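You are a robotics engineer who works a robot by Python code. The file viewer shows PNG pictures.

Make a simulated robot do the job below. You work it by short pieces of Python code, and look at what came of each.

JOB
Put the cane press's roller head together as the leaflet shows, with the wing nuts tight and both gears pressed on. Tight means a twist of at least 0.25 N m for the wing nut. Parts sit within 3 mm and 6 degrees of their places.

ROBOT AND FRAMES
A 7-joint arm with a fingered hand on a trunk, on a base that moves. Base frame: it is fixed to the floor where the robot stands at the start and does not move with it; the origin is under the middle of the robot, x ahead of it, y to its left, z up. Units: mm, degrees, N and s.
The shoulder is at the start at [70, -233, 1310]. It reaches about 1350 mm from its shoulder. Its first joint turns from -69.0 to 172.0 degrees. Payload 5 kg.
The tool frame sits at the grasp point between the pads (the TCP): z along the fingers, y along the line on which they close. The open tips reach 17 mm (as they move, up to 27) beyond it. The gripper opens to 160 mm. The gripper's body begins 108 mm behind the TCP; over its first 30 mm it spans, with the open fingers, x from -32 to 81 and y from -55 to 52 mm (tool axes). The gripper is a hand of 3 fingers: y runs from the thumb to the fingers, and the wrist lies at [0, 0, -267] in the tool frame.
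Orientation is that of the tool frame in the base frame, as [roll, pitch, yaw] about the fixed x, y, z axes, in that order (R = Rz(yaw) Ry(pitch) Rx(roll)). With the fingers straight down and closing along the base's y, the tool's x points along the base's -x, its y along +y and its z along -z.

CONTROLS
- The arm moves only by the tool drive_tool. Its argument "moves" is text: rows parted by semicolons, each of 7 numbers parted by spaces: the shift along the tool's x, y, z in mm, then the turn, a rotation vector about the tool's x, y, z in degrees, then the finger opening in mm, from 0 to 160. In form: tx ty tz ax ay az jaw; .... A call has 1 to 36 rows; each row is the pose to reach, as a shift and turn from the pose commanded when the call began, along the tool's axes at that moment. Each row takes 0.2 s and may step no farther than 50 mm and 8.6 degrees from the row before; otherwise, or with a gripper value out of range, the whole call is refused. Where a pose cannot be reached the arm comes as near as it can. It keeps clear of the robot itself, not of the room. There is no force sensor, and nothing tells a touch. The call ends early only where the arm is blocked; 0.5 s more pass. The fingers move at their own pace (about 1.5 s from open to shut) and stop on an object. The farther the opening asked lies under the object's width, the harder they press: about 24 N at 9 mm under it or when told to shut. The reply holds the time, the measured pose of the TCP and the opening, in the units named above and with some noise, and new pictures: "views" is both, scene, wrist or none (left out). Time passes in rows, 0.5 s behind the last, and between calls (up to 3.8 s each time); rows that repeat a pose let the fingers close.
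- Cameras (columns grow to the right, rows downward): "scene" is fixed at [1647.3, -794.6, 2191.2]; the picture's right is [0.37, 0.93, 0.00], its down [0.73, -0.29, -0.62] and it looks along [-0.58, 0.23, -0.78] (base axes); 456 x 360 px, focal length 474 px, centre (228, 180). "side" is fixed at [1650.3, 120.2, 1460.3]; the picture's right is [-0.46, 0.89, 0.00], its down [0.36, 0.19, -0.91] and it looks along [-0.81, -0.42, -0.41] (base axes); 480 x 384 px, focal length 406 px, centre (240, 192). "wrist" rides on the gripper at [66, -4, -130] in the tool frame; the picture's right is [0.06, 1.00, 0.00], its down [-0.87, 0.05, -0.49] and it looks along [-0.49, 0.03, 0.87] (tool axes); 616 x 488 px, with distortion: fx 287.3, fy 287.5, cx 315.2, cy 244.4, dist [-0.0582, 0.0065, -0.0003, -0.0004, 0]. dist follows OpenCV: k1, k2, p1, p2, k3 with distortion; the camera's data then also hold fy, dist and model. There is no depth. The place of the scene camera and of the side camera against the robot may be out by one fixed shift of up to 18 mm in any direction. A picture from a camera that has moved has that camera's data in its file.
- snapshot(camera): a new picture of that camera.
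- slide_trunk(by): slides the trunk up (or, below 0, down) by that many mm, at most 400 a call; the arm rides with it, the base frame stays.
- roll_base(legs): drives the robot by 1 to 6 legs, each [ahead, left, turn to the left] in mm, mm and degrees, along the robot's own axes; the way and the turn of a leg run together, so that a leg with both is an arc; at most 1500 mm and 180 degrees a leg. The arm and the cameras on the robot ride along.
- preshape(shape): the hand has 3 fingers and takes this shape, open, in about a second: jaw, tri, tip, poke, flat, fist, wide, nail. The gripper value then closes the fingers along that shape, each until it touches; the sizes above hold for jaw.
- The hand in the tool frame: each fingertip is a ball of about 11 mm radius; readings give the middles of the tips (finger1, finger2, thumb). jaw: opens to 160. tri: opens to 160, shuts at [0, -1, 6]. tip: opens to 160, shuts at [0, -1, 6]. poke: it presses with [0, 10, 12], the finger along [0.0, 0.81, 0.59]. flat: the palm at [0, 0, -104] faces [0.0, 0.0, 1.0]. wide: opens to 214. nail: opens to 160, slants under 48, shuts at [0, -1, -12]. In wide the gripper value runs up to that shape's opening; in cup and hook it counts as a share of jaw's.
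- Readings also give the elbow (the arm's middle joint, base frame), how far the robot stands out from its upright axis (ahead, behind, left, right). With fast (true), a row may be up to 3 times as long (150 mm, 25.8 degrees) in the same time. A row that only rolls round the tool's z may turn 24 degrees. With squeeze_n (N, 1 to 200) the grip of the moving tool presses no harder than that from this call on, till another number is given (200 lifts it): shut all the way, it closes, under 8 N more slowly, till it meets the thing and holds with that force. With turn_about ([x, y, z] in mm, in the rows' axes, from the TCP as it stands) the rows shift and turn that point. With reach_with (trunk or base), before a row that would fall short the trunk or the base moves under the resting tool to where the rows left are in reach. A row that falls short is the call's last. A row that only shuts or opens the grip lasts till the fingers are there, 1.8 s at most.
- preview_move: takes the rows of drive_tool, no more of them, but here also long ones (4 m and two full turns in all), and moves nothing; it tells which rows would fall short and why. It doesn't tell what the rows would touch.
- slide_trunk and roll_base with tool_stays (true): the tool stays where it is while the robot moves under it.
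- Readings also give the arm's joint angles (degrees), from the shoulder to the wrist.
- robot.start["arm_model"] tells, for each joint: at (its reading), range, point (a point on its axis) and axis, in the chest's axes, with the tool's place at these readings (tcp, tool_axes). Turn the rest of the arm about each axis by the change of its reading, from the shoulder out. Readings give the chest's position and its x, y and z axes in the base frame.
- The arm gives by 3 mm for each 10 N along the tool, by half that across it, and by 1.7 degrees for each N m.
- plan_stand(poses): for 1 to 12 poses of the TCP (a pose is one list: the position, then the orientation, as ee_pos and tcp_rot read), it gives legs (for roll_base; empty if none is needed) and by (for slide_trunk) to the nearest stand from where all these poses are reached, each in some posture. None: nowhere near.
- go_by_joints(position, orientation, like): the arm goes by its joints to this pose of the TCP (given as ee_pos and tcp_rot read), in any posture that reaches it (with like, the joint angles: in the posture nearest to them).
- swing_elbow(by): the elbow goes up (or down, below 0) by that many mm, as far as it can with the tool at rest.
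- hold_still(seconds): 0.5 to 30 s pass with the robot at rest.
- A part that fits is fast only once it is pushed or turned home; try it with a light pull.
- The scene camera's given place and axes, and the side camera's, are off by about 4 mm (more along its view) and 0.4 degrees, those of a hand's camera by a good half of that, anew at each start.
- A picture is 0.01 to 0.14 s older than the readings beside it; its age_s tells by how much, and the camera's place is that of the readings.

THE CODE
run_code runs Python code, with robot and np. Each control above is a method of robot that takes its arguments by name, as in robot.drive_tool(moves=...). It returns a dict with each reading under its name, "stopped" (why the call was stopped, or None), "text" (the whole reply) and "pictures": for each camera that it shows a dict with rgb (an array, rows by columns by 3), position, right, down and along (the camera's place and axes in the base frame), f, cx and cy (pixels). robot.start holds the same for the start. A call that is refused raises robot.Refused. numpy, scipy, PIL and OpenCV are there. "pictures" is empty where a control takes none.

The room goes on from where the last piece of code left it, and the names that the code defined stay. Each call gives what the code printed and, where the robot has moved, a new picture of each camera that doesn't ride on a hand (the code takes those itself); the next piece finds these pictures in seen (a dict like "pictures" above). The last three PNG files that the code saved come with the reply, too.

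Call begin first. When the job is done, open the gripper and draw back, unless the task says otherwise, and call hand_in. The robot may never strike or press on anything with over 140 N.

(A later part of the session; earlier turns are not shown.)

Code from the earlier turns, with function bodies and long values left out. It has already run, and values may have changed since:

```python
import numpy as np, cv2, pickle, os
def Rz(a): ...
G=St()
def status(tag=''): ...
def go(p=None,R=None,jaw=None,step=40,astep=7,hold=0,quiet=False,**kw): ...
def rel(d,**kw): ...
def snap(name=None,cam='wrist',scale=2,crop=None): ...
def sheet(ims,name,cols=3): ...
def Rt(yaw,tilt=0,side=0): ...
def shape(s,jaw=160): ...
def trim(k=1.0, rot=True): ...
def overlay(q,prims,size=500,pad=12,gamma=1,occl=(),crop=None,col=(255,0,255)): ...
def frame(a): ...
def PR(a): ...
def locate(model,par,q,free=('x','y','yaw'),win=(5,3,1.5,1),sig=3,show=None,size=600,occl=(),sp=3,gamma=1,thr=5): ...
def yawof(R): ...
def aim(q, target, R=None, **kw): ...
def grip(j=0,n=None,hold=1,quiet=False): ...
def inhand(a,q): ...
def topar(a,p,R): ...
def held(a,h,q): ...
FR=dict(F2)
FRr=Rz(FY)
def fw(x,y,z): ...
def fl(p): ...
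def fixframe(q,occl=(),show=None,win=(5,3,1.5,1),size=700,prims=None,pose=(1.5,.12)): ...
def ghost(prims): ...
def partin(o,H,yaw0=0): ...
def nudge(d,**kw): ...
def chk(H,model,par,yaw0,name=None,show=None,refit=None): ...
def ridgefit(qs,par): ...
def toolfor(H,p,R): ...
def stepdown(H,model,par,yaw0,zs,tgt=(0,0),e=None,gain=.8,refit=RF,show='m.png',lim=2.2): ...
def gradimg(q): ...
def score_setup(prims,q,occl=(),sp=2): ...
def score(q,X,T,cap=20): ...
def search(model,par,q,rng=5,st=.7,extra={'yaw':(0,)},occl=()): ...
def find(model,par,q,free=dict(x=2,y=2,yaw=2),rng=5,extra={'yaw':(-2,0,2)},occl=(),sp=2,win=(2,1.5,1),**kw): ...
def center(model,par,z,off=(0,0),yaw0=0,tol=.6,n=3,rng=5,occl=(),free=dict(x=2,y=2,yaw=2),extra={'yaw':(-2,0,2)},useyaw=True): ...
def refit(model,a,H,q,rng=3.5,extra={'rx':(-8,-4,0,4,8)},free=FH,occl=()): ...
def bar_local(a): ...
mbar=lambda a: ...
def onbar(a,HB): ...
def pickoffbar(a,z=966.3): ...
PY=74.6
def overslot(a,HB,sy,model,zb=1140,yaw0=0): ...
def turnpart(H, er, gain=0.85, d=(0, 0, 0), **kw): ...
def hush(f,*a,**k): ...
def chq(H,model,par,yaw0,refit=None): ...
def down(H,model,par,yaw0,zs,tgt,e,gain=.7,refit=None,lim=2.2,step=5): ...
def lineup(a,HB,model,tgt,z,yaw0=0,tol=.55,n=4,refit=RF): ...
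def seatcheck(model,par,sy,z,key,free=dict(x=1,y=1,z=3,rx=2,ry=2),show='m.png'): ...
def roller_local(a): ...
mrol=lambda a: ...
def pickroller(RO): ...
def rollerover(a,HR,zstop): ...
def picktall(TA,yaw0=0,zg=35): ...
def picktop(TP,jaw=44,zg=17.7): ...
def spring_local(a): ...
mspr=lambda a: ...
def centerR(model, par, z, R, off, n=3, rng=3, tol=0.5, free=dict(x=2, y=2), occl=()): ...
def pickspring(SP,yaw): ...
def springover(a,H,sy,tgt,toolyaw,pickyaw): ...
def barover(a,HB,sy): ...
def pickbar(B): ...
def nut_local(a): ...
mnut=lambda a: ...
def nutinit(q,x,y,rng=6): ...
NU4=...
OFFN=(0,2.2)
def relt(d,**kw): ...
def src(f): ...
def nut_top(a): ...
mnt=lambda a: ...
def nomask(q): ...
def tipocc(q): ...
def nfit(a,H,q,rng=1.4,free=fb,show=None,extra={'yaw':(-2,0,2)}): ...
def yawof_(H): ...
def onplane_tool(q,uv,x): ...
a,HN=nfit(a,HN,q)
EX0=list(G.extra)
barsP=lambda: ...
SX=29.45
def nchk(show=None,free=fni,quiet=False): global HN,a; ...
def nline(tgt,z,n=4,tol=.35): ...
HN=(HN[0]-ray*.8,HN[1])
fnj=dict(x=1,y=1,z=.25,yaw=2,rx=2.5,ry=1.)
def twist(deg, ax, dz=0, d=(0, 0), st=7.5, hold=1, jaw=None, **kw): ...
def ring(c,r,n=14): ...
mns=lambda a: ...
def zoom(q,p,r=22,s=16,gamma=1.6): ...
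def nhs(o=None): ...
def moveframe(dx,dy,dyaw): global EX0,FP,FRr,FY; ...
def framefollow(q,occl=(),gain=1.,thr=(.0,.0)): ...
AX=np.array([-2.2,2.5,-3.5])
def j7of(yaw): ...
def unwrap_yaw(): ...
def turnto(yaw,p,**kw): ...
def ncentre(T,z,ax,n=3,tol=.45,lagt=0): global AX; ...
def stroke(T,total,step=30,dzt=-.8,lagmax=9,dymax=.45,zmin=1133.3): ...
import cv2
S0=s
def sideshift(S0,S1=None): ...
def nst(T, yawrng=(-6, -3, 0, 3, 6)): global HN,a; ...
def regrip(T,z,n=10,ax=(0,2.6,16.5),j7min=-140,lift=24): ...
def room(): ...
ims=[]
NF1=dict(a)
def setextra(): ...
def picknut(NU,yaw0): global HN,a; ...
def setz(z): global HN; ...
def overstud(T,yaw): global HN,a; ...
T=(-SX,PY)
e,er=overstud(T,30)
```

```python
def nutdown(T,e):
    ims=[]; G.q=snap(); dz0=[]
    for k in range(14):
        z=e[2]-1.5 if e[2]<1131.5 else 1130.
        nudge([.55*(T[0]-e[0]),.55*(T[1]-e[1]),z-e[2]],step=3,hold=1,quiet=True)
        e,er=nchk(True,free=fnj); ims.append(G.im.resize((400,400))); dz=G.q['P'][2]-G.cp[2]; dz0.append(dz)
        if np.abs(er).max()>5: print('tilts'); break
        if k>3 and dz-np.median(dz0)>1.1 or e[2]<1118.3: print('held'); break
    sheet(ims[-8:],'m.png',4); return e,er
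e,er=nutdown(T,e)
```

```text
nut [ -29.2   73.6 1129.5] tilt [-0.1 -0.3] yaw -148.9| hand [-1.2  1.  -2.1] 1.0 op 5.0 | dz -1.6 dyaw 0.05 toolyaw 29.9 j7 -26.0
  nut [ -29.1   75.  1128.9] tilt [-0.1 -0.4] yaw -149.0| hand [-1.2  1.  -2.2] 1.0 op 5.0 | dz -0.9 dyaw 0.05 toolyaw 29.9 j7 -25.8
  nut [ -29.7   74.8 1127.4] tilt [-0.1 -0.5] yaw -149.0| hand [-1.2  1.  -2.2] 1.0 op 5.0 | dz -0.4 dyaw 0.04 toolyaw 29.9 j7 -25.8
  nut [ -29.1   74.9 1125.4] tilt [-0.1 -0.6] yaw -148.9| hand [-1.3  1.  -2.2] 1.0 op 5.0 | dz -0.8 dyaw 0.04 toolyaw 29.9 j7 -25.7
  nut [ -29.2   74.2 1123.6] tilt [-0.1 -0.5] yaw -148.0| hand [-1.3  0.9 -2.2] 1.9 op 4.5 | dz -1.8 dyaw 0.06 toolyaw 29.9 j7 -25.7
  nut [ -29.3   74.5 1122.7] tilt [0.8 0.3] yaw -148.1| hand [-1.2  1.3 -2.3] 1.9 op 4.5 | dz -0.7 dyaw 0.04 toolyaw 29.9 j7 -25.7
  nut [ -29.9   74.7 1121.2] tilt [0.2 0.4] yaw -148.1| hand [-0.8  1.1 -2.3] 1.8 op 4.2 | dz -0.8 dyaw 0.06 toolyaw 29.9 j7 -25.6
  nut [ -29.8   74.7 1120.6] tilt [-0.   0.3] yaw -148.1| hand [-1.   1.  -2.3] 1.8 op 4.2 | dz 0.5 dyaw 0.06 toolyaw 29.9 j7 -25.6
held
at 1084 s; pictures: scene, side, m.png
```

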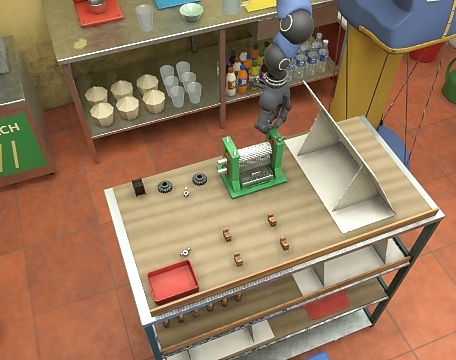

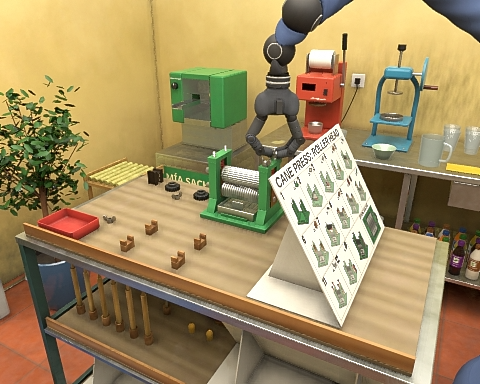

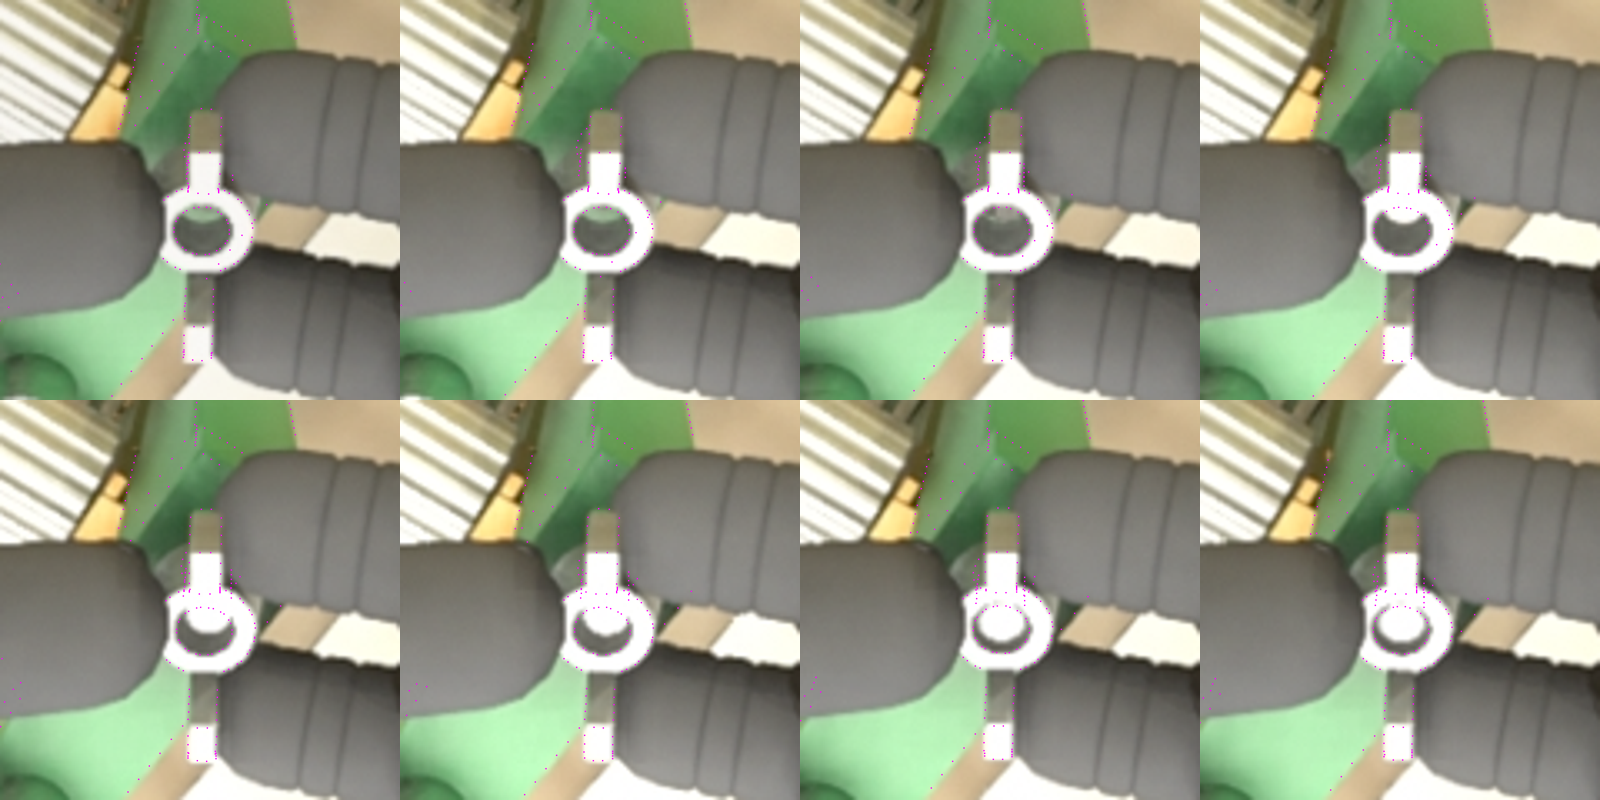

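```python
def startthread(T,deg):
    global AX
    G.hs=9.; rel([0,0,-1.2],quiet=True,hold=1); AX=HN[0].copy(); ims=[nst(T)]
    n=int(np.ceil(deg/33))
    for k in range(n):
        twist(-deg/n,AX,dz=-.1); ims.append(nst(T))
    grip(26,quiet=True); ims.append(nst(T)); rel([0,0,38],step=12,quiet=True); shape('jaw'); grip(24,quiet=True); ims.append(nst(T)); return ims
def regrip(T,n=10,ax=(0,2.6,16.5),j7min=-140,lift=24):
    if G.L['opening']<15: grip(24,quiet=True)
    nst(T); yn=a['yaw']; z=max(1133.0,1128.7-G.hs+15.3)
    rel([0,0,max(0,1157-G.o['P'][2])],step=12,quiet=True)
    yw=yn+180*np.floor((G.j0-j7min-yn)/180); ax=np.array(ax,float)
    nb=G.cp+G.cR@np.r_[HN[0][:2],0]
    turnto(yw,nb-Rt(yw)@np.r_[ax[:2],0])
    im0=ncentre(T,z,ax,n=4); grip(0,n,hold=2,quiet=True); return [im0,nst(T)]
def rundown(T,k=10,hsmax=13.2):
    tot=0
    for i in range(k):
        ims=hush(regrip,T); print(f'regrip: hs {G.hs:.2f} hand {HN[0].round(1)} lag {G.lag:.1f} yaw {a["yaw"]:.0f} room {room():.0f}')
        near=G.hs>12.5; y0=unwrap_yaw()
        ims+=hush(stroke,T,min(room(),330),step=20 if near else 36,zmin=1132.9,dzt=-.6,lagmax=7.5); tot+=y0-unwrap_yaw()
        print(f'   turned {y0-unwrap_yaw():.0f} hs {G.hs:.2f} hand {HN[0].round(1)} lag {G.lag:.1f} dyaw {G.dyaw:.2f} op {G.L["opening"]} off {G.off.round(1)} total {tot:.0f}')
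        if G.lag>7.5 or G.dyaw>.45: print('resists'); break
    return ims
ims=startthread(T,65)
ims+=rundown(T,2)[-3:]; sheet(ims,'m.png',4)
```

```text
nut [ -29.9   74.7 1119.7] hs 9.28 yaw -147.9 | hand [-1.5  0.9 -2.1] lag 1.8 op 4.3 | axis off [-0.9 -0.1] err [-0.8 -0.4  1.1] dyaw 0.07 tool 30.0 j7 -25.6
  nut [ -28.    74.5 1119.4] hs 9.41 yaw 182.8 | hand [-1.8  0.8 -2.1] lag 4.6 op 4.5 | axis off [0.6 0.1] err [ 0.6 -0.8  0.4] dyaw 0.48 tool -2.1 j7 4.5
  nut [ -28.3   73.2 1119.3] hs 9.33 yaw 150.6 | hand [-2.   1.2 -1.9] lag 5.0 op 4.5 | axis off [ 0.2 -1. ] err [ 0.7 -1.4  0.5] dyaw 0.22 tool -34.9 j7 36.3
  nut [ -28.6   73.6 1119.4] hs 9.62 yaw 149.9 | hand [-1.7  1.5 -3.5] lag 4.6 op 24.8 | axis off [-0.1 -1.1] err [ 0.  -0.3 -0.3] dyaw 0.25 tool -34.9 j7 36.3
  nut [ -28.6   73.5 1119.1] hs 9.55 yaw 150.6 | hand [-1.6  1.5 33.8] lag 5.1 op 24.0 | axis off [-0.  -0.8] err [-0.3 -0.2 -1.8] dyaw 0.22 tool -34.9 j7 35.8
regrip: hs 9.43 hand [-0.6  2.6 15.4] lag 0.6 yaw 151 room 122
   turned 122 hs 9.81 hand [-1.   2.7 15.4] lag 3.5 dyaw 0.06 op 2.7 off [ 0.6 -0.1] total 122
regrip: hs 9.82 hand [ 1.3  3.4 13.8] lag -2.0 yaw 30 room 183
   turned 183 hs 10.59 hand [-0.   3.7 14.3] lag -1.6 dyaw 0.08 op 6.4 off [-0.7  0.2] total 305
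at 1125 s; pictures: scene, side, m.png
```

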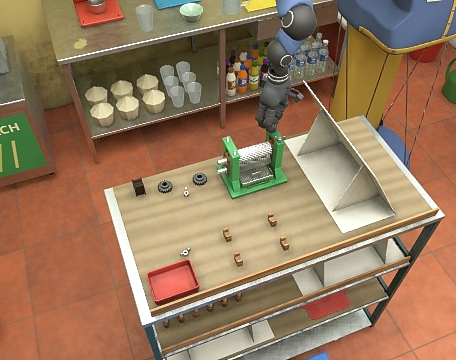

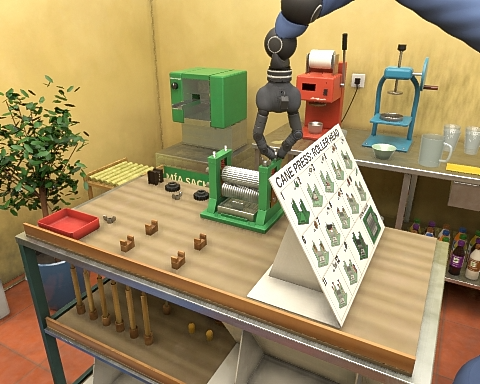

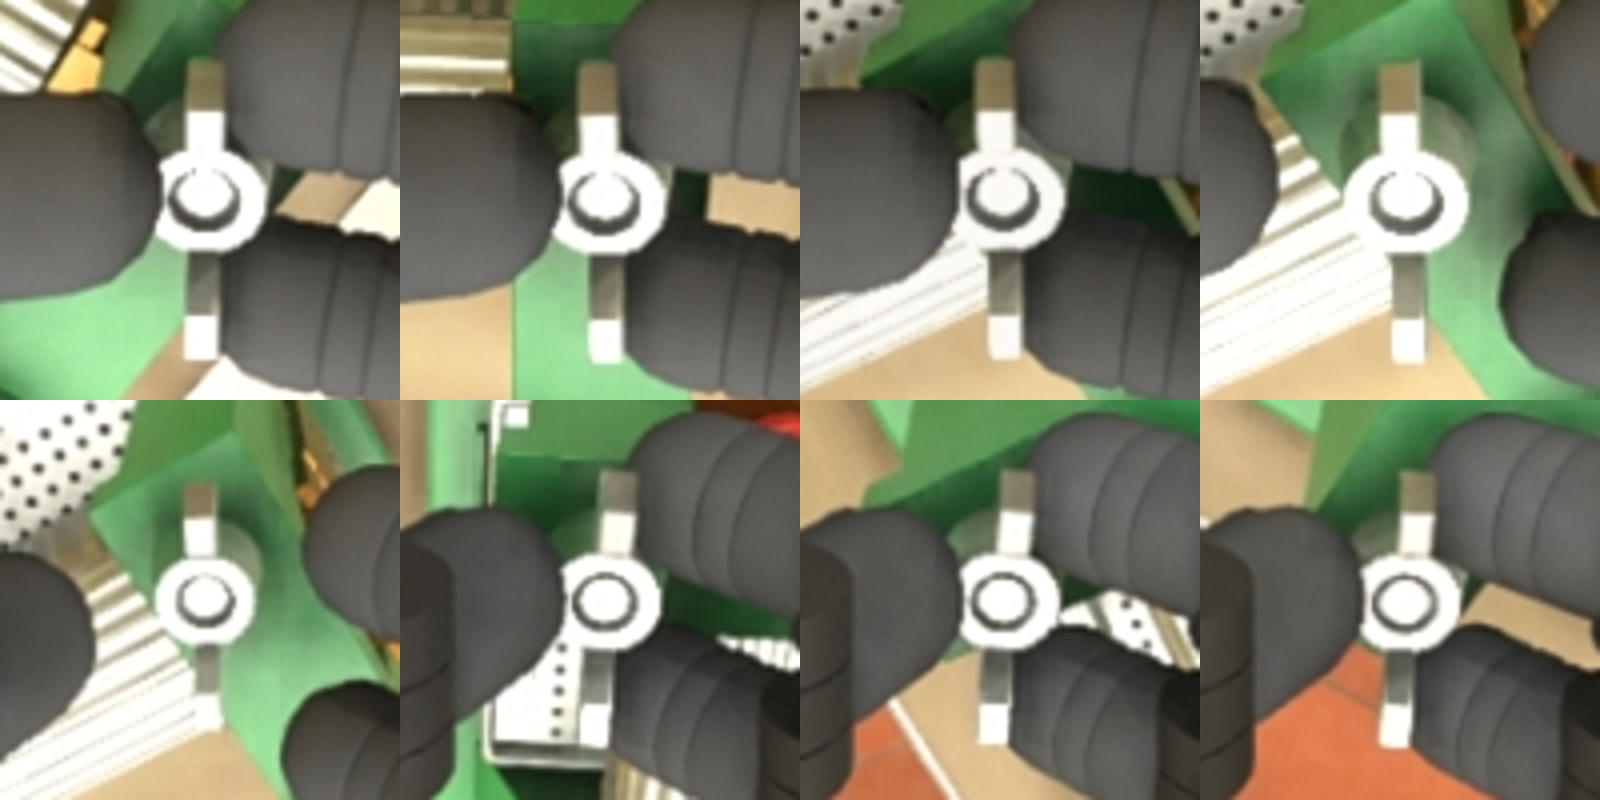

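```python
ims=rundown(T,8); sheet(ims[-8:],'m.png',4); print(G.L['fingertips'],room())
```

```text
regrip: hs 10.24 hand [-0.1  2.7 14.8] lag -0.0 yaw -153 room 178
   turned 71 hs 10.86 hand [-0.1  3.1 15.1] lag 1.2 dyaw 0.48 op 5.2 off [-0.5 -0.3] total 71
resists
[[14.5, 12.2, 6.1], [-14.9, 13.1, 6.8], [-0.2, -13.8, 5.1]] 106.83972259564104
at 1141 s; pictures: scene, side, m.png
```

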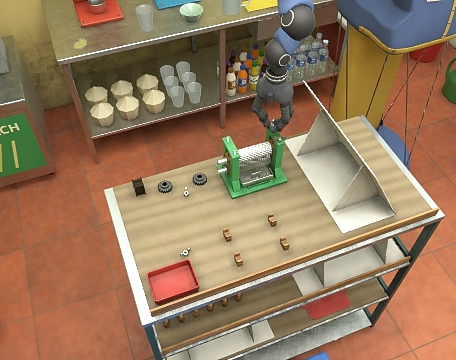

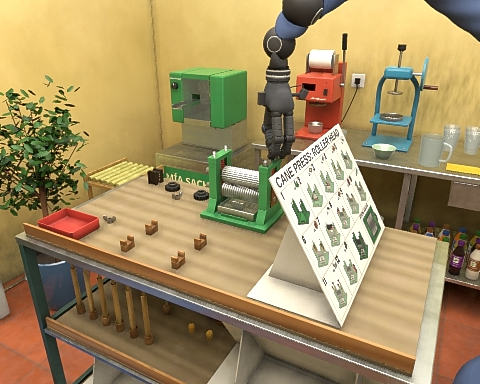

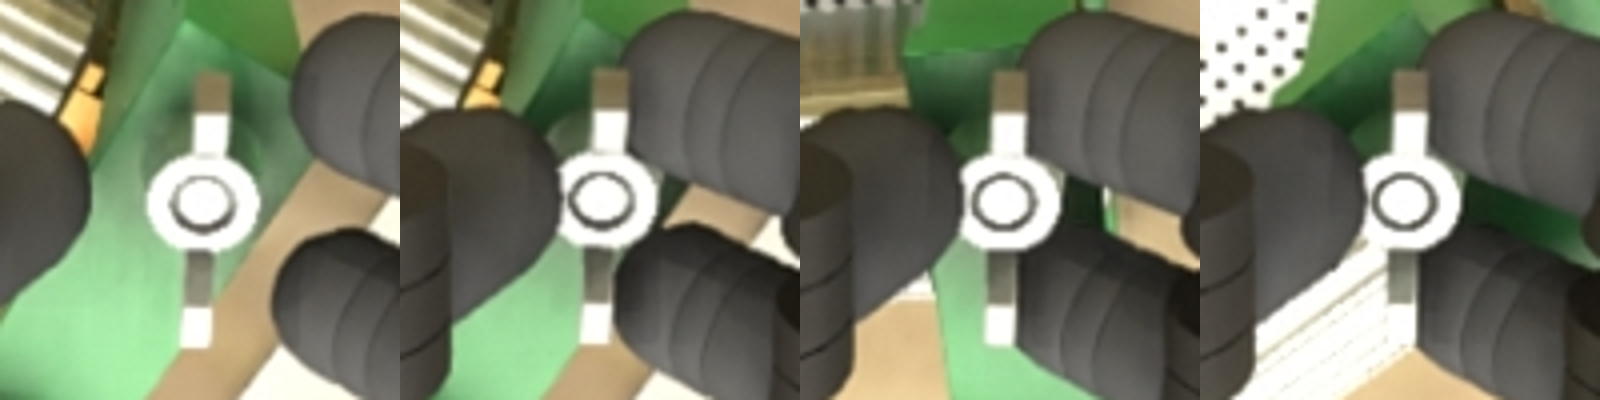

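```python
def rundown(T,k=10,first=True):
    tot=0
    for i in range(k):
        if first or i: 
            ims=hush(regrip,T); print(f'regrip: hs {G.hs:.2f} hand {HN[0].round(1)} lag {G.lag:.1f} yaw {a["yaw"]:.0f} room {room():.0f}')
        else: ims=[]
        near=G.hs>12.5; y0=unwrap_yaw()
        ims+=hush(stroke,T,min(room(),330),step=18 if near else 36,zmin=1132.9,dzt=-.6,lagmax=6.5,dymax=.9); tot+=y0-unwrap_yaw()
        print(f'   turned {y0-unwrap_yaw():.0f} hs {G.hs:.2f} hand {HN[0].round(1)} lag {G.lag:.1f} dyaw {G.dyaw:.2f} op {G.L["opening"]} off {G.off.round(1)} total {tot:.0f}')
        if G.lag>6.5 or G.dyaw>.9: print('resists'); break
    return ims
ims=rundown(T,8,first=False); sheet(ims[-8:],'m.png',4); print(G.L['fingertips'],room())
```

```text
turned 107 hs 10.79 hand [-0.3  3.1 14.4] lag 2.8 dyaw 0.14 op 4.7 off [-0.5 -0.2] total 107
regrip: hs 11.03 hand [-0.2  3.3 15.1] lag -1.5 yaw 30 room 183
   turned 183 hs 11.74 hand [-0.7  3.5 15.5] lag -0.9 dyaw 0.14 op 7.8 off [-0.6  0.3] total 290
regrip: hs 11.68 hand [-1.8  1.8 15.7] lag -0.5 yaw -152 room 180
   turned 72 hs 12.28 hand [-7.   0.2 17.2] lag 6.6 dyaw 1.94 op 5.1 off [-3.1  5.8] total 362
resists
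[[15.2, 4.5, 2.7], [-14.8, 29.2, 11.0], [0.2, -15.6, 4.1]] 107.74392406429676
at 1182 s; pictures: scene, side, m.png
```

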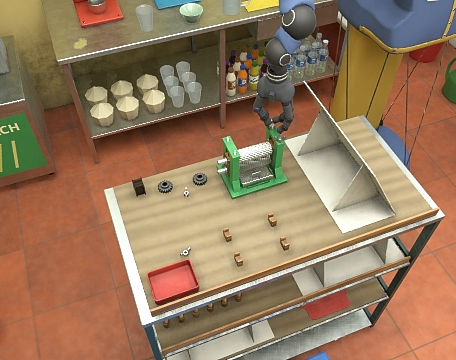

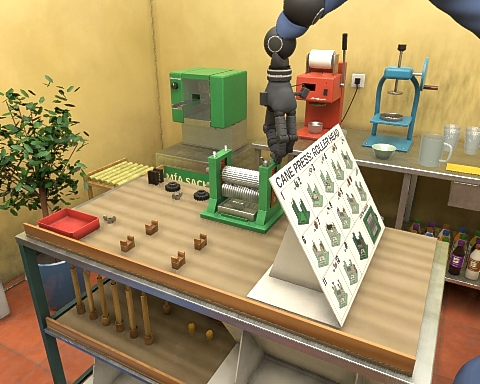

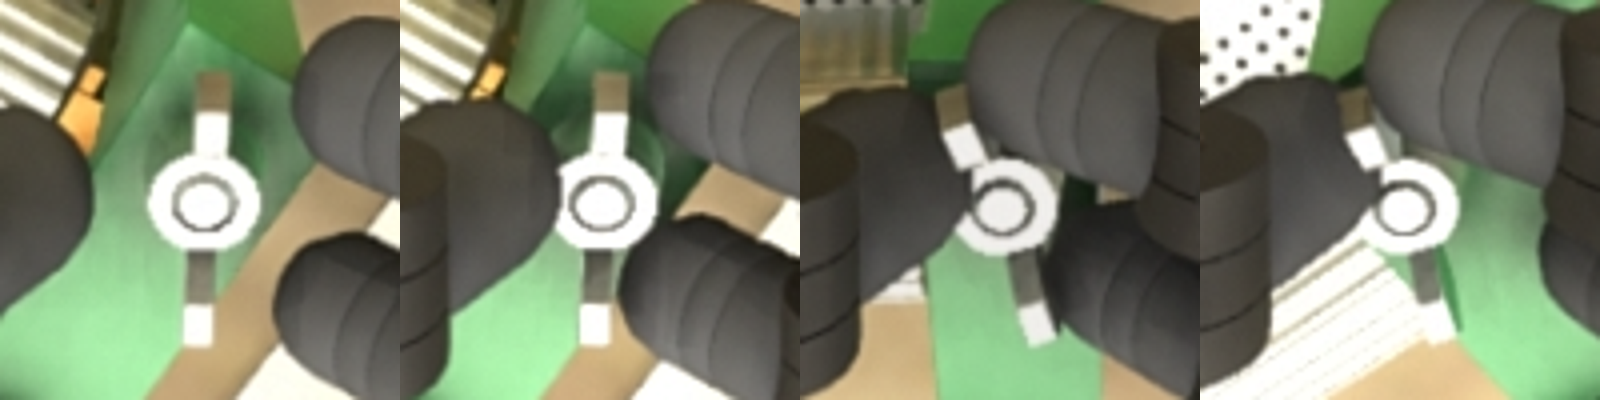

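```python
q=snap('w'); s=snap('s','side',scale=10,crop=[235,100,315,180]); status(); print(G.L['fingertips'])
```

```text
t 1181.9 p [ 693.8 -256.4 1135. ] rpy [179.5  -1.  137.7] op 5.1 | err [-5.23  5.05  1.37] rot [1.05 0.39 1.95] | j [  7 127 -33  98 -61  34  46] 
[[15.2, 4.5, 2.7], [-14.8, 29.2, 11.0], [0.2, -15.6, 4.1]]
at 1182 s; pictures: w.png, s.png
```

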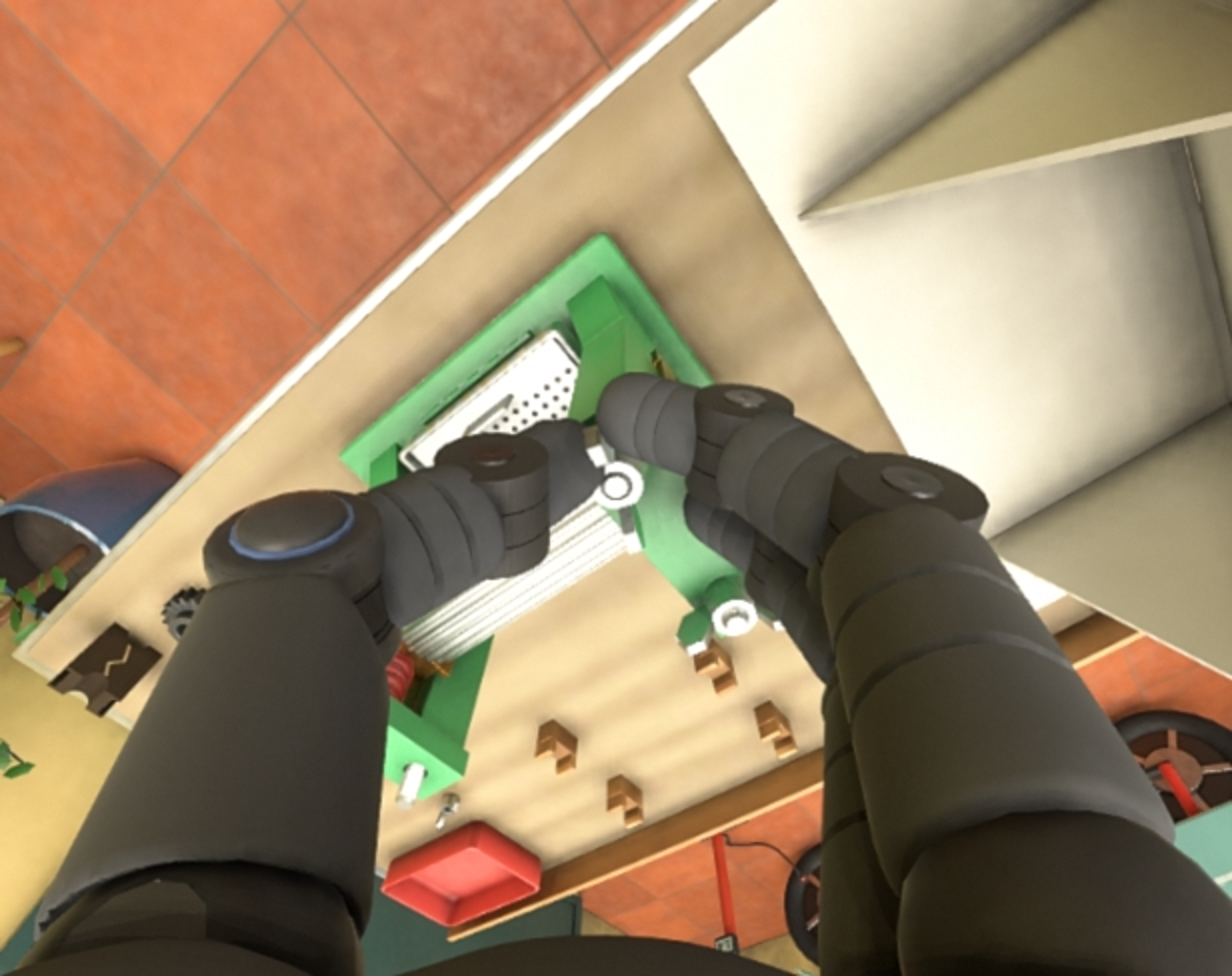

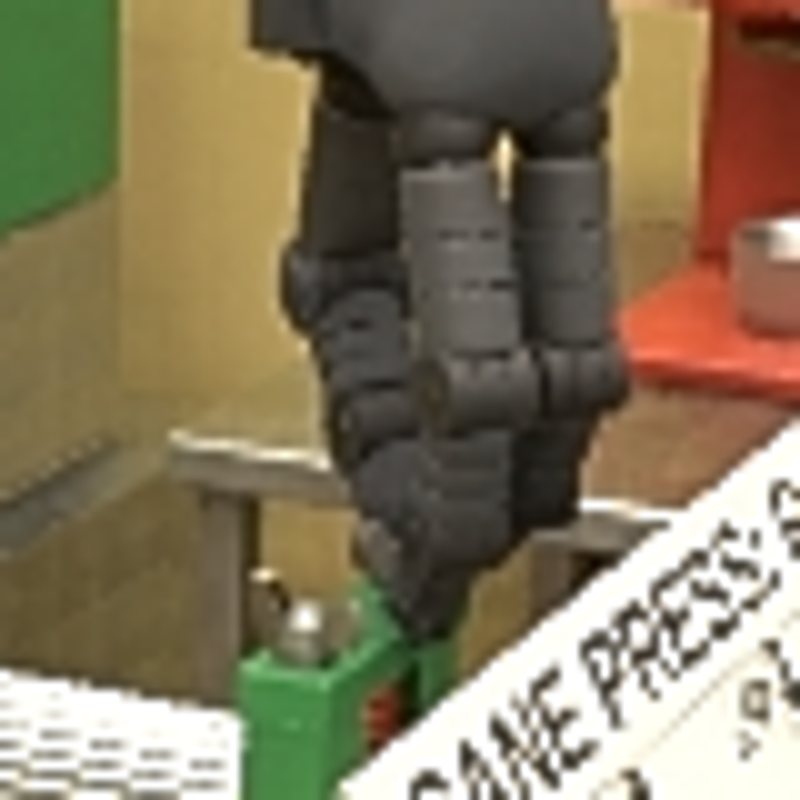

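```python
print(G.cp, fl(G.cp))
twist(45,AX,dz=1.5,hold=2); status(); print(G.L['fingertips'])
grip(24,quiet=True); rel([0,0,24],step=8,hold=1); print(G.L['fingertips'])
q=snap('w'); S1=sideshift(S0)
```

```text
[ 699.03 -261.45 1133.63] [ -31.66   74.93 1133.63]
 t 1183.5 p [ 697.9 -262.6 1133.1] rpy [-180.    -0.2 -179.2] op 4.2 | err [-2.98 -0.41 -2.03] rot [-0.    0.2   0.06] | j [  2 132 -36  99 -52  36   6] 
[[14.7, 8.4, 4.8], [-15.2, 18.5, 8.2], [0.2, -13.7, 5.7]]
 t 1186.2 p [ 699.9 -264.3 1157.3] rpy [ 180.     0.  -179.1] op 24.5 | err [-0.98 -2.11 -1.83] rot [0.   0.   0.16] | j [  3 133 -35  98 -53  38   5] 
[[15.1, 23.7, 5.6], [-15.6, 22.7, 6.9], [0.4, -24.1, 5.3]]
[('L', [0.5699999928474426, -0.12999999523162842], 0.997), ('M', [0.6000000238418579, -0.1599999964237213], 0.995), ('topL', [0.3499999940395355, 0.17000000178813934], 0.988), ('ref', [0.699999988079071, -0.1599999964237213], 0.99)]
at 1186 s; pictures: scene, side, w.png
```

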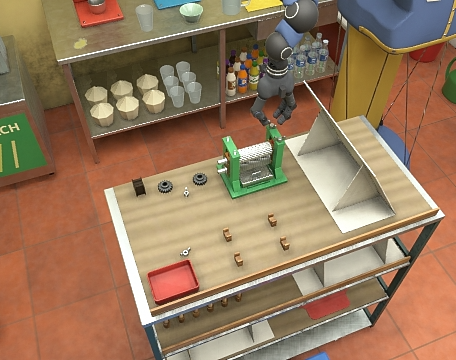

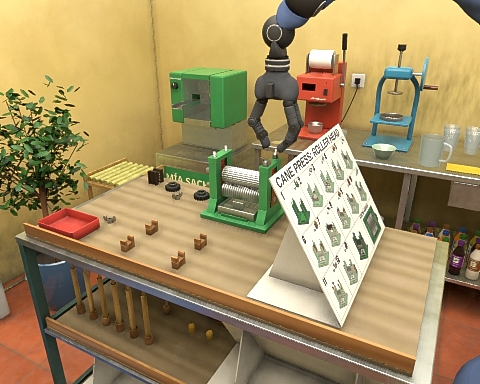

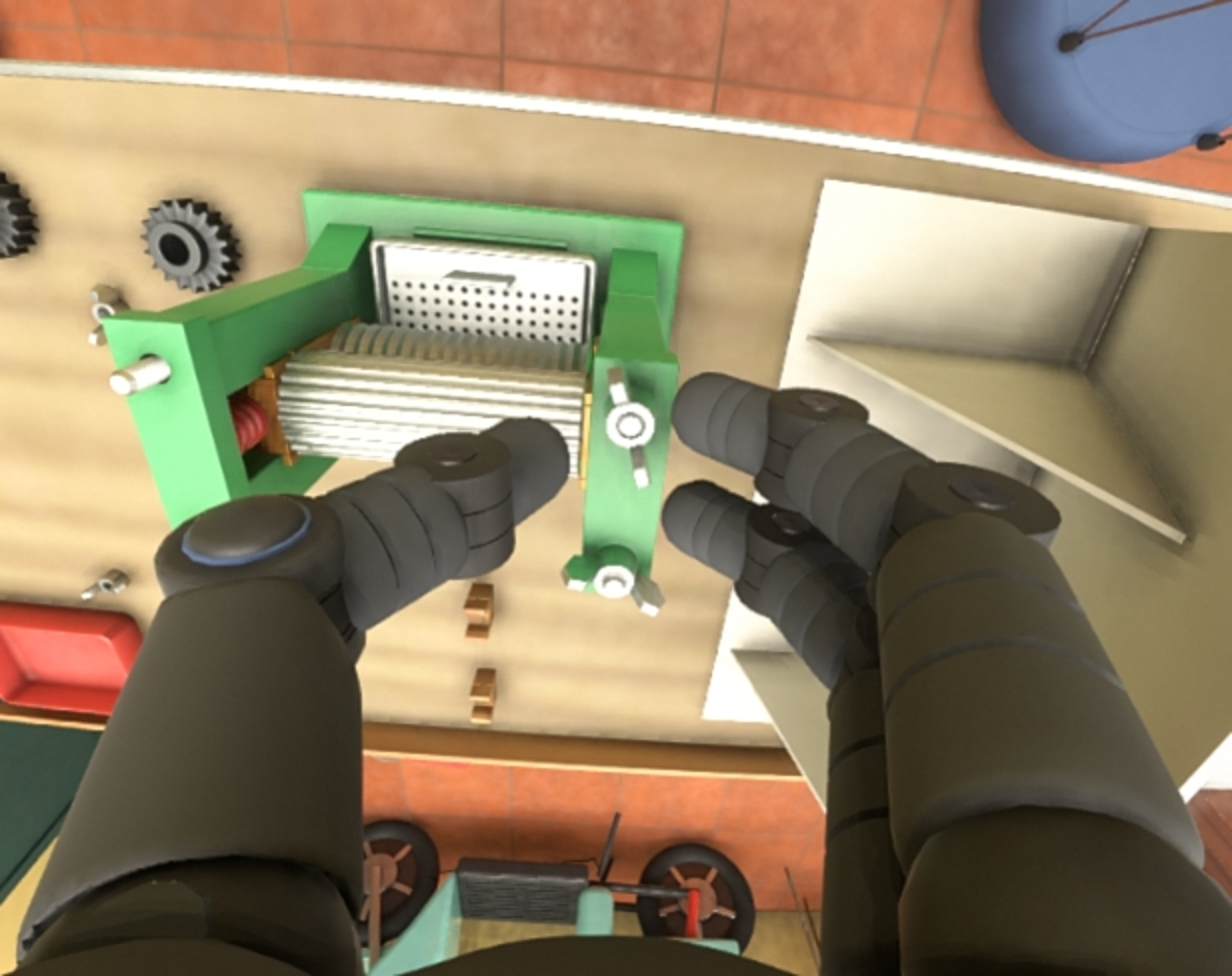

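```python
def shiftof(A,B,box_):
    u0,v0,u1,v1=box_; f=lambda X: X[v0:v1,u0:u1].astype(np.float32).sum(2)
    w=np.eye(2,3,dtype=np.float32); cc,w=cv2.findTransformECC(f(A['rgb']),f(B['rgb']),w,cv2.MOTION_TRANSLATION,(3,50,1e-5),None,3); return w[:,2].astype(float).round(2)
print('background',shiftof(S0,S1,(165,60,225,130)),shiftof(S0,S1,(5,80,90,170)),'table leg',shiftof(S0,S1,(10,215,90,330)))
ZG=1134.6
def zest(): return (G.o['P'][2]+G.q['P'][2])/2
def ncentre(T,z,ax,n=3,tol=.45,lagt=0):
    global AX
    AX=np.array(ax,float)
    for i in range(n+1):
        im=nst(T); o=G.o; nb=PR(a)[0]
        dz=z-zest(); dz=dz+2 if dz<-8 else dz
        d=np.r_[(nb-(o['P']+o['R']@np.r_[AX[:2],HN[0][2]]))[:2],dz]
        if (np.abs(d[:2]).max()<tol and -.9<d[2]<.4 and abs(G.lag-lagt)<1.5) or i==n: break
        go(G.cp+d*[.8,.8,.9],Rz((G.lag-lagt)*(abs(G.lag-lagt)>1))@G.cR,step=8,hold=1,quiet=True)
    if d[2]>.4: rel([0,0,d[2]],hold=1,quiet=True)
    return im
def regrip(T,n=10,ax=(0,2.6,17.5),j7min=-140):
    if G.L['opening']<15: grip(24,quiet=True)
    nst(T,yawrng=(-20,-15,-10,-5,0,5,10,15,20)); yn=a['yaw']
    rel([0,0,max(0,1157-G.o['P'][2])],step=12,quiet=True)
    yw=yn+180*np.floor((G.j0-j7min-yn)/180); ax=np.array(ax,float)
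    nb=G.cp+G.cR@np.r_[HN[0][:2],0]
    turnto(yw,nb-Rt(yw)@np.r_[ax[:2],0])
    im0=ncentre(T,ZG,ax,n=5); grip(0,n,hold=2,quiet=True); return [im0,nst(T)]
def odd():
    t=np.array(G.L['fingertips']); return t[1,1]>17.2 or t[0,1]>15.5 or np.abs(G.q['P']-G.cp)[:2].max()>3.6
def stroke(T,total,step=20,lagmax=6.5,dymax=.9):
    ims=[]; n=int(np.ceil(total/step)); G.why=None
    for k in range(n):
        if odd(): G.why='odd'; break
        d=FRr[:2,:2]@(-.4*np.clip(G.off-(fl(PR(a)[0])[:2]-np.array(T))*.6,-1.5,1.5)); dz=np.clip(.4*(ZG-zest()),-.25,.6)
        twist(-total/n,AX,d=d,dz=dz); ims.append(nst(T,yawrng=(-6,-3,0,3,6,10,14)))
        if odd(): G.why='odd'; break
        if G.lag>lagmax or G.dyaw>dymax: G.why='resists'; break
    return ims
def rundown(T,k=10,first=True):
    tot=0
    for i in range(k):
        if first or i: 
            ims=hush(regrip,T); print(f'regrip: hs {G.hs:.2f} hand {HN[0].round(1)} z {G.o["P"][2]:.1f} {G.q["P"][2]:.1f} lag {G.lag:.1f} yaw {a["yaw"]:.0f} room {room():.0f}',G.L['fingertips'])
        else: ims=[]
        y0=unwrap_yaw()
        ims+=hush(stroke,T,min(room(),330)); tot+=y0-unwrap_yaw()
        print(f'   turned {y0-unwrap_yaw():.0f} hs {G.hs:.2f} hand {HN[0].round(1)} z {G.o["P"][2]:.1f} {G.q["P"][2]:.1f} lag {G.lag:.1f} dyaw {G.dyaw:.2f} op {G.L["opening"]} off {G.off.round(1)} total {tot:.0f}')
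        if G.why: print(G.why,G.L['fingertips']); break
    return ims
G.hs=11.8; a['yaw']=15.
ims=rundown(T,1); sheet(ims[:4]+ims[-4:],'m.png',4)
```

```text
background [-0.   -0.01] [-0.01 -0.  ] table leg [ 0.22 -0.16]
regrip: hs 11.38 hand [-0.2  2.6 17.4] z 1134.6 1134.7 lag 0.3 yaw 19 room 170 [[14.9, 13.2, 5.8], [-14.6, 12.4, 6.6], [0.2, -14.0, 3.8]]
   turned 170 hs 12.04 hand [-0.4  2.8 18.2] z 1134.4 1134.8 lag 2.7 dyaw 0.01 op 4.1 off [-0.5 -0.4] total 170
at 1200 s; pictures: scene, side, m.png
```

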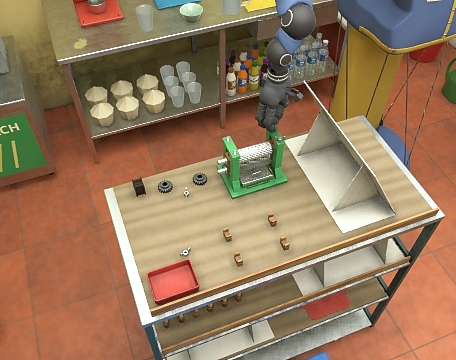

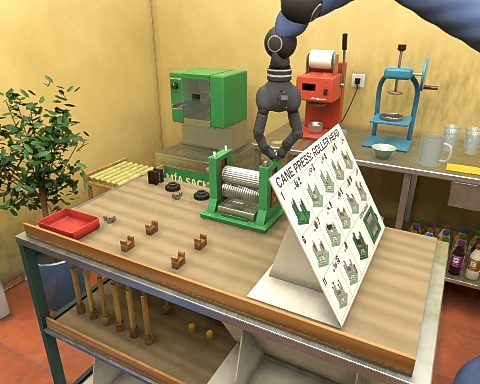

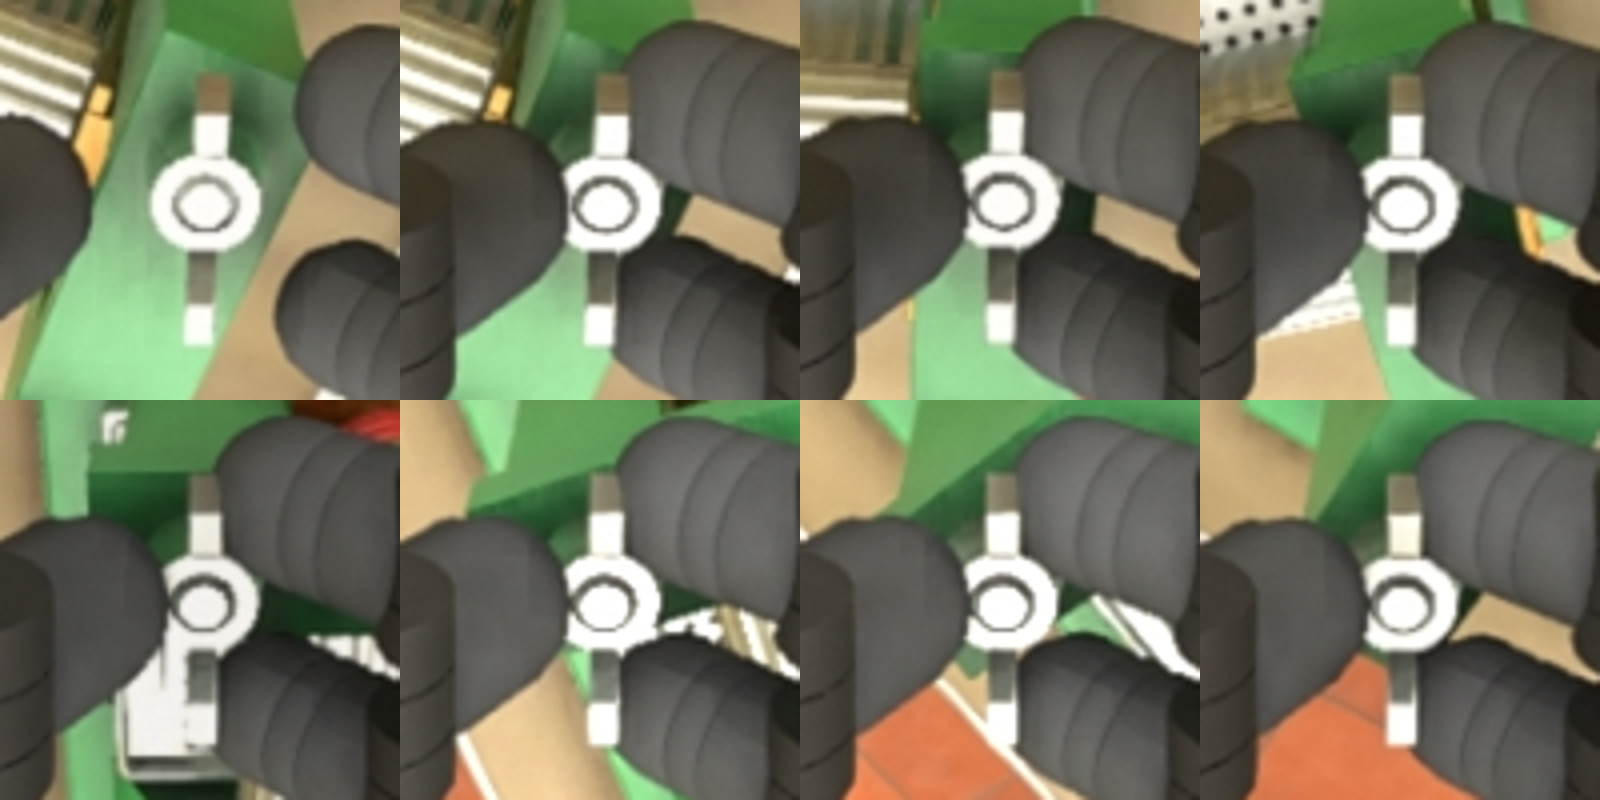

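```python
ims=rundown(T,5); sheet(ims[-8:],'m.png',4); print(room())
```

```text
regrip: hs 11.94 hand [-0.8  2.1 18. ] z 1134.6 1135.1 lag -0.1 yaw -149 room 183 [[14.5, 11.8, 5.9], [-15.9, 11.4, 7.4], [-0.1, -15.2, 3.7]]
   turned 183 hs 12.82 hand [ 0.1  2.2 18.8] z 1134.7 1135.1 lag 1.4 dyaw 0.14 op 3.8 off [ 0.  -0.9] total 183
regrip: hs 12.59 hand [-0.1  2.8 17.9] z 1134.0 1134.3 lag 0.6 yaw 30 room 181 [[14.8, 13.2, 6.2], [-15.4, 13.0, 7.8], [0.0, -13.9, 4.4]]
   turned 181 hs 12.92 hand [-0.1  2.6 18.7] z 1134.4 1135.3 lag 3.4 dyaw 0.33 op 3.3 off [-0.4 -0.6] total 364
regrip: hs 13.16 hand [ 0.   2.3 18.6] z 1134.2 1134.5 lag 0.4 yaw -148 room 183 [[15.4, 12.2, 6.1], [-15.3, 11.8, 6.7], [0.1, -13.9, 4.9]]
   turned 183 hs 13.50 hand [-0.3  2.8 19.4] z 1134.5 1135.4 lag 2.7 dyaw 0.35 op 1.8 off [-0.  -0.3] total 548
regrip: hs 13.63 hand [ 0.6  2.3 19.6] z 1134.6 1135.5 lag -0.2 yaw 32 room 183 [[14.5, 12.2, 6.2], [-15.1, 12.1, 5.8], [0.3, -13.9, 4.1]]
   turned 37 hs 13.50 hand [ 0.1  2.6 19.8] z 1134.9 1135.5 lag 8.5 dyaw 0.39 op 4.7 off [-0.6  0.4] total 584
resists [[14.9, 11.5, 6.4], [-15.0, 15.1, 7.6], [0.1, -11.7, 4.0]]
146.54715474720183
at 1280 s; pictures: scene, side, m.png
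```

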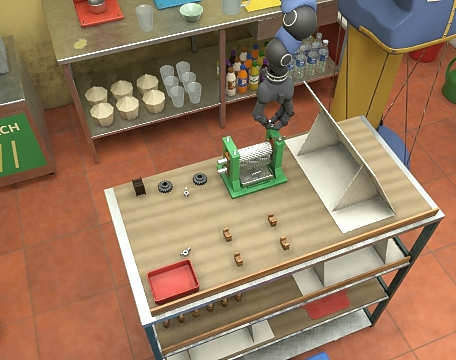

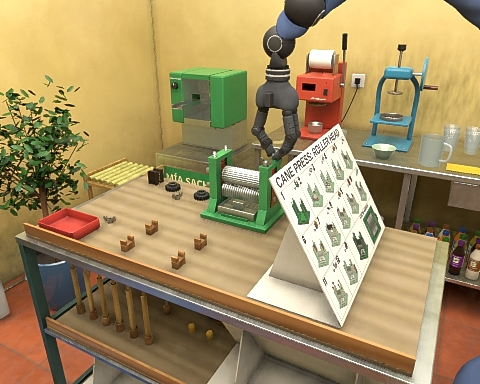

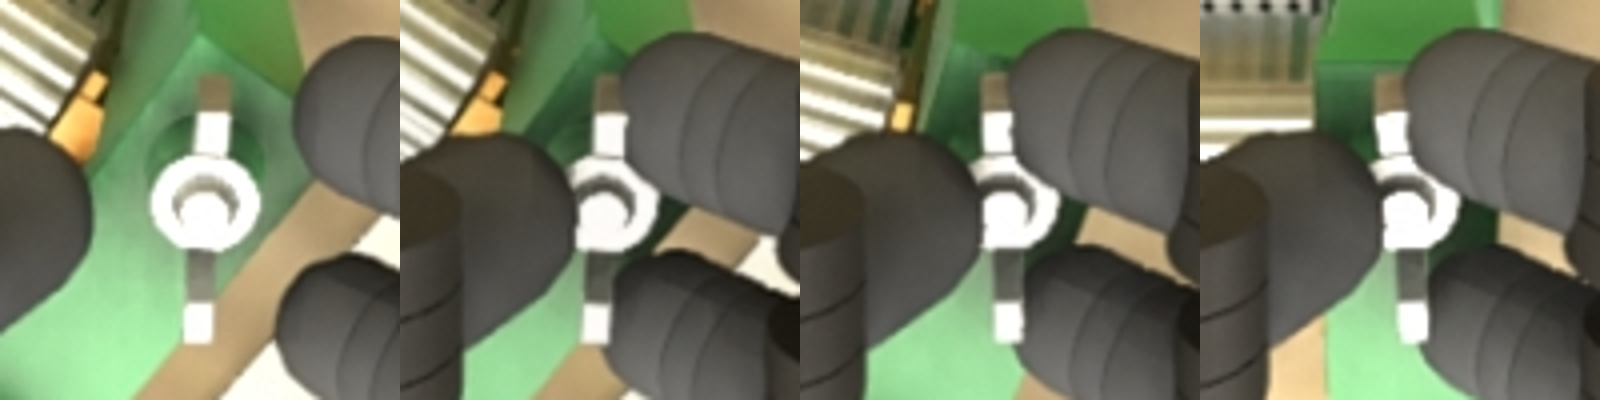

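```python
def tighten(T,lagend=17.5,maxdeg=130):
    grip(0,200,hold=3,quiet=True); ims=[nst(T)]; y0=a['yaw']; tot=0; log=[]
    while tot<maxdeg and room()>0:
        st=8 if G.lag<12 else 5; tot+=st
        twist(-st,AX,hold=2,dz=np.clip(.3*(ZG-zest()),-.15,.4)); ims.append(hush(nst,T)); t=np.array(G.L['fingertips'])
        print(f"  tool {tot} nut {(y0-a['yaw']+90)%360-90:.1f} lag {G.lag:.1f} dyaw {G.dyaw:.2f} err {np.round(G.q['P']-G.cp,1)} z {zest():.1f} off {G.off.round(1)}",t[:,1:].tolist())
        if G.lag>lagend or t[1,1]>19 or np.abs(G.q['P']-G.cp)[:2].max()>4: break
    return ims
def letgo(T):
    d1=G.dyaw; twist(7,AX,hold=2); ims=[nst(T,yawrng=(-12,-9,-6,-3,0))]
    grip(24,8,quiet=True); ims.append(nst(T)); print('  wrist sprang back',round(d1-G.dyaw,2)); rel([0,0,26],step=12,quiet=True,hold=1); ims.append(nst(T)); return ims
ims=tighten(T); sheet(ims[-8:],'m.png',4)
```

```text
nut [ -28.8   74.6 1115.2] hs 13.50 yaw 3.7 | hand [-0.6  2.3 20.8] lag 8.7 op 2.7 | axis off [0.1 0.4] err [-0.1 -0.2  1.3] dyaw 0.35 tool -5.1 j7 11.7
  tool 8 nut 5.6 lag 10.9 dyaw 0.32 err [-0.   0.3  1.5] z 1136.1 off [0.5 0.3] [[9.0, 6.4], [13.6, 7.4], [-5.5, 1.6]]
  tool 16 nut 12.9 lag 11.5 dyaw 0.49 err [-0.1  0.2  1.4] z 1135.9 off [0.1 0. ] [[9.0, 6.4], [13.6, 7.4], [-5.5, 1.6]]
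  tool 24 nut 19.8 lag 12.6 dyaw 0.60 err [0.2 0.  1.8] z 1136.0 off [ 0.3 -0.1] [[9.0, 6.4], [14.9, 6.2], [-5.5, 1.6]]
  tool 29 nut 30.3 lag 6.7 dyaw 0.70 err [0.6 0.4 2. ] z 1136.3 off [ 0.7 -0.1] [[7.5, 5.5], [13.6, 7.2], [-5.5, 1.6]]
  tool 37 nut 38.1 lag 7.0 dyaw 0.83 err [ 0.4 -0.5  2.6] z 1136.5 off [ 0.9 -0.3] [[7.8, 5.3], [15.0, 6.8], [-5.5, 1.6]]
  tool 45 nut 39.3 lag 13.8 dyaw 0.56 err [ 0.1 -0.2  2.3] z 1135.9 off [ 0.4 -0.1] [[7.8, 5.3], [15.0, 6.8], [-5.5, 1.6]]
  tool 50 nut 43.1 lag 14.9 dyaw 1.06 err [-0.2 -0.3  2.8] z 1136.2 off [0.7 0.4] [[7.8, 5.3], [15.0, 6.8], [-5.5, 1.6]]
  tool 55 nut 48.2 lag 14.8 dyaw 1.05 err [ 0.3 -0.7  2.3] z 1135.9 off [1.1 0.3] [[7.8, 5.3], [15.0, 6.8], [-5.5, 1.6]]
  tool 60 nut 53.2 lag 14.9 dyaw 0.95 err [ 0.1 -0.6  2.8] z 1135.9 off [ 1.2 -0.2] [[7.8, 5.3], [15.0, 6.8], [-5.5, 1.6]]
  tool 65 nut 57.5 lag 15.5 dyaw 1.00 err [-0.1 -0.7  2.5] z 1135.7 off [ 1.1 -0.5] [[7.8, 5.3], [15.0, 6.8], [-5.5, 1.6]]
  tool 70 nut 69.2 lag 8.9 dyaw 1.03 err [-0.1 -1.1  2.8] z 1135.8 off [ 1.1 -0.3] [[6.6, 4.7], [16.3, 7.4], [-5.5, 1.6]]
  tool 78 nut 73.9 lag 12.3 dyaw 0.86 err [ 1.4 -1.1  2.6] z 1135.5 off [ 1.3 -0.5] [[6.6, 4.7], [16.3, 7.4], [-6.3, 1.3]]
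  tool 83 nut 71.6 lag 19.4 dyaw 1.02 err [ 0.8 -0.8  2.8] z 1135.6 off [ 1.2 -0.6] [[6.6, 4.7], [16.3, 7.4], [-6.3, 1.3]]
at 1291 s; pictures: scene, side, m.png
```

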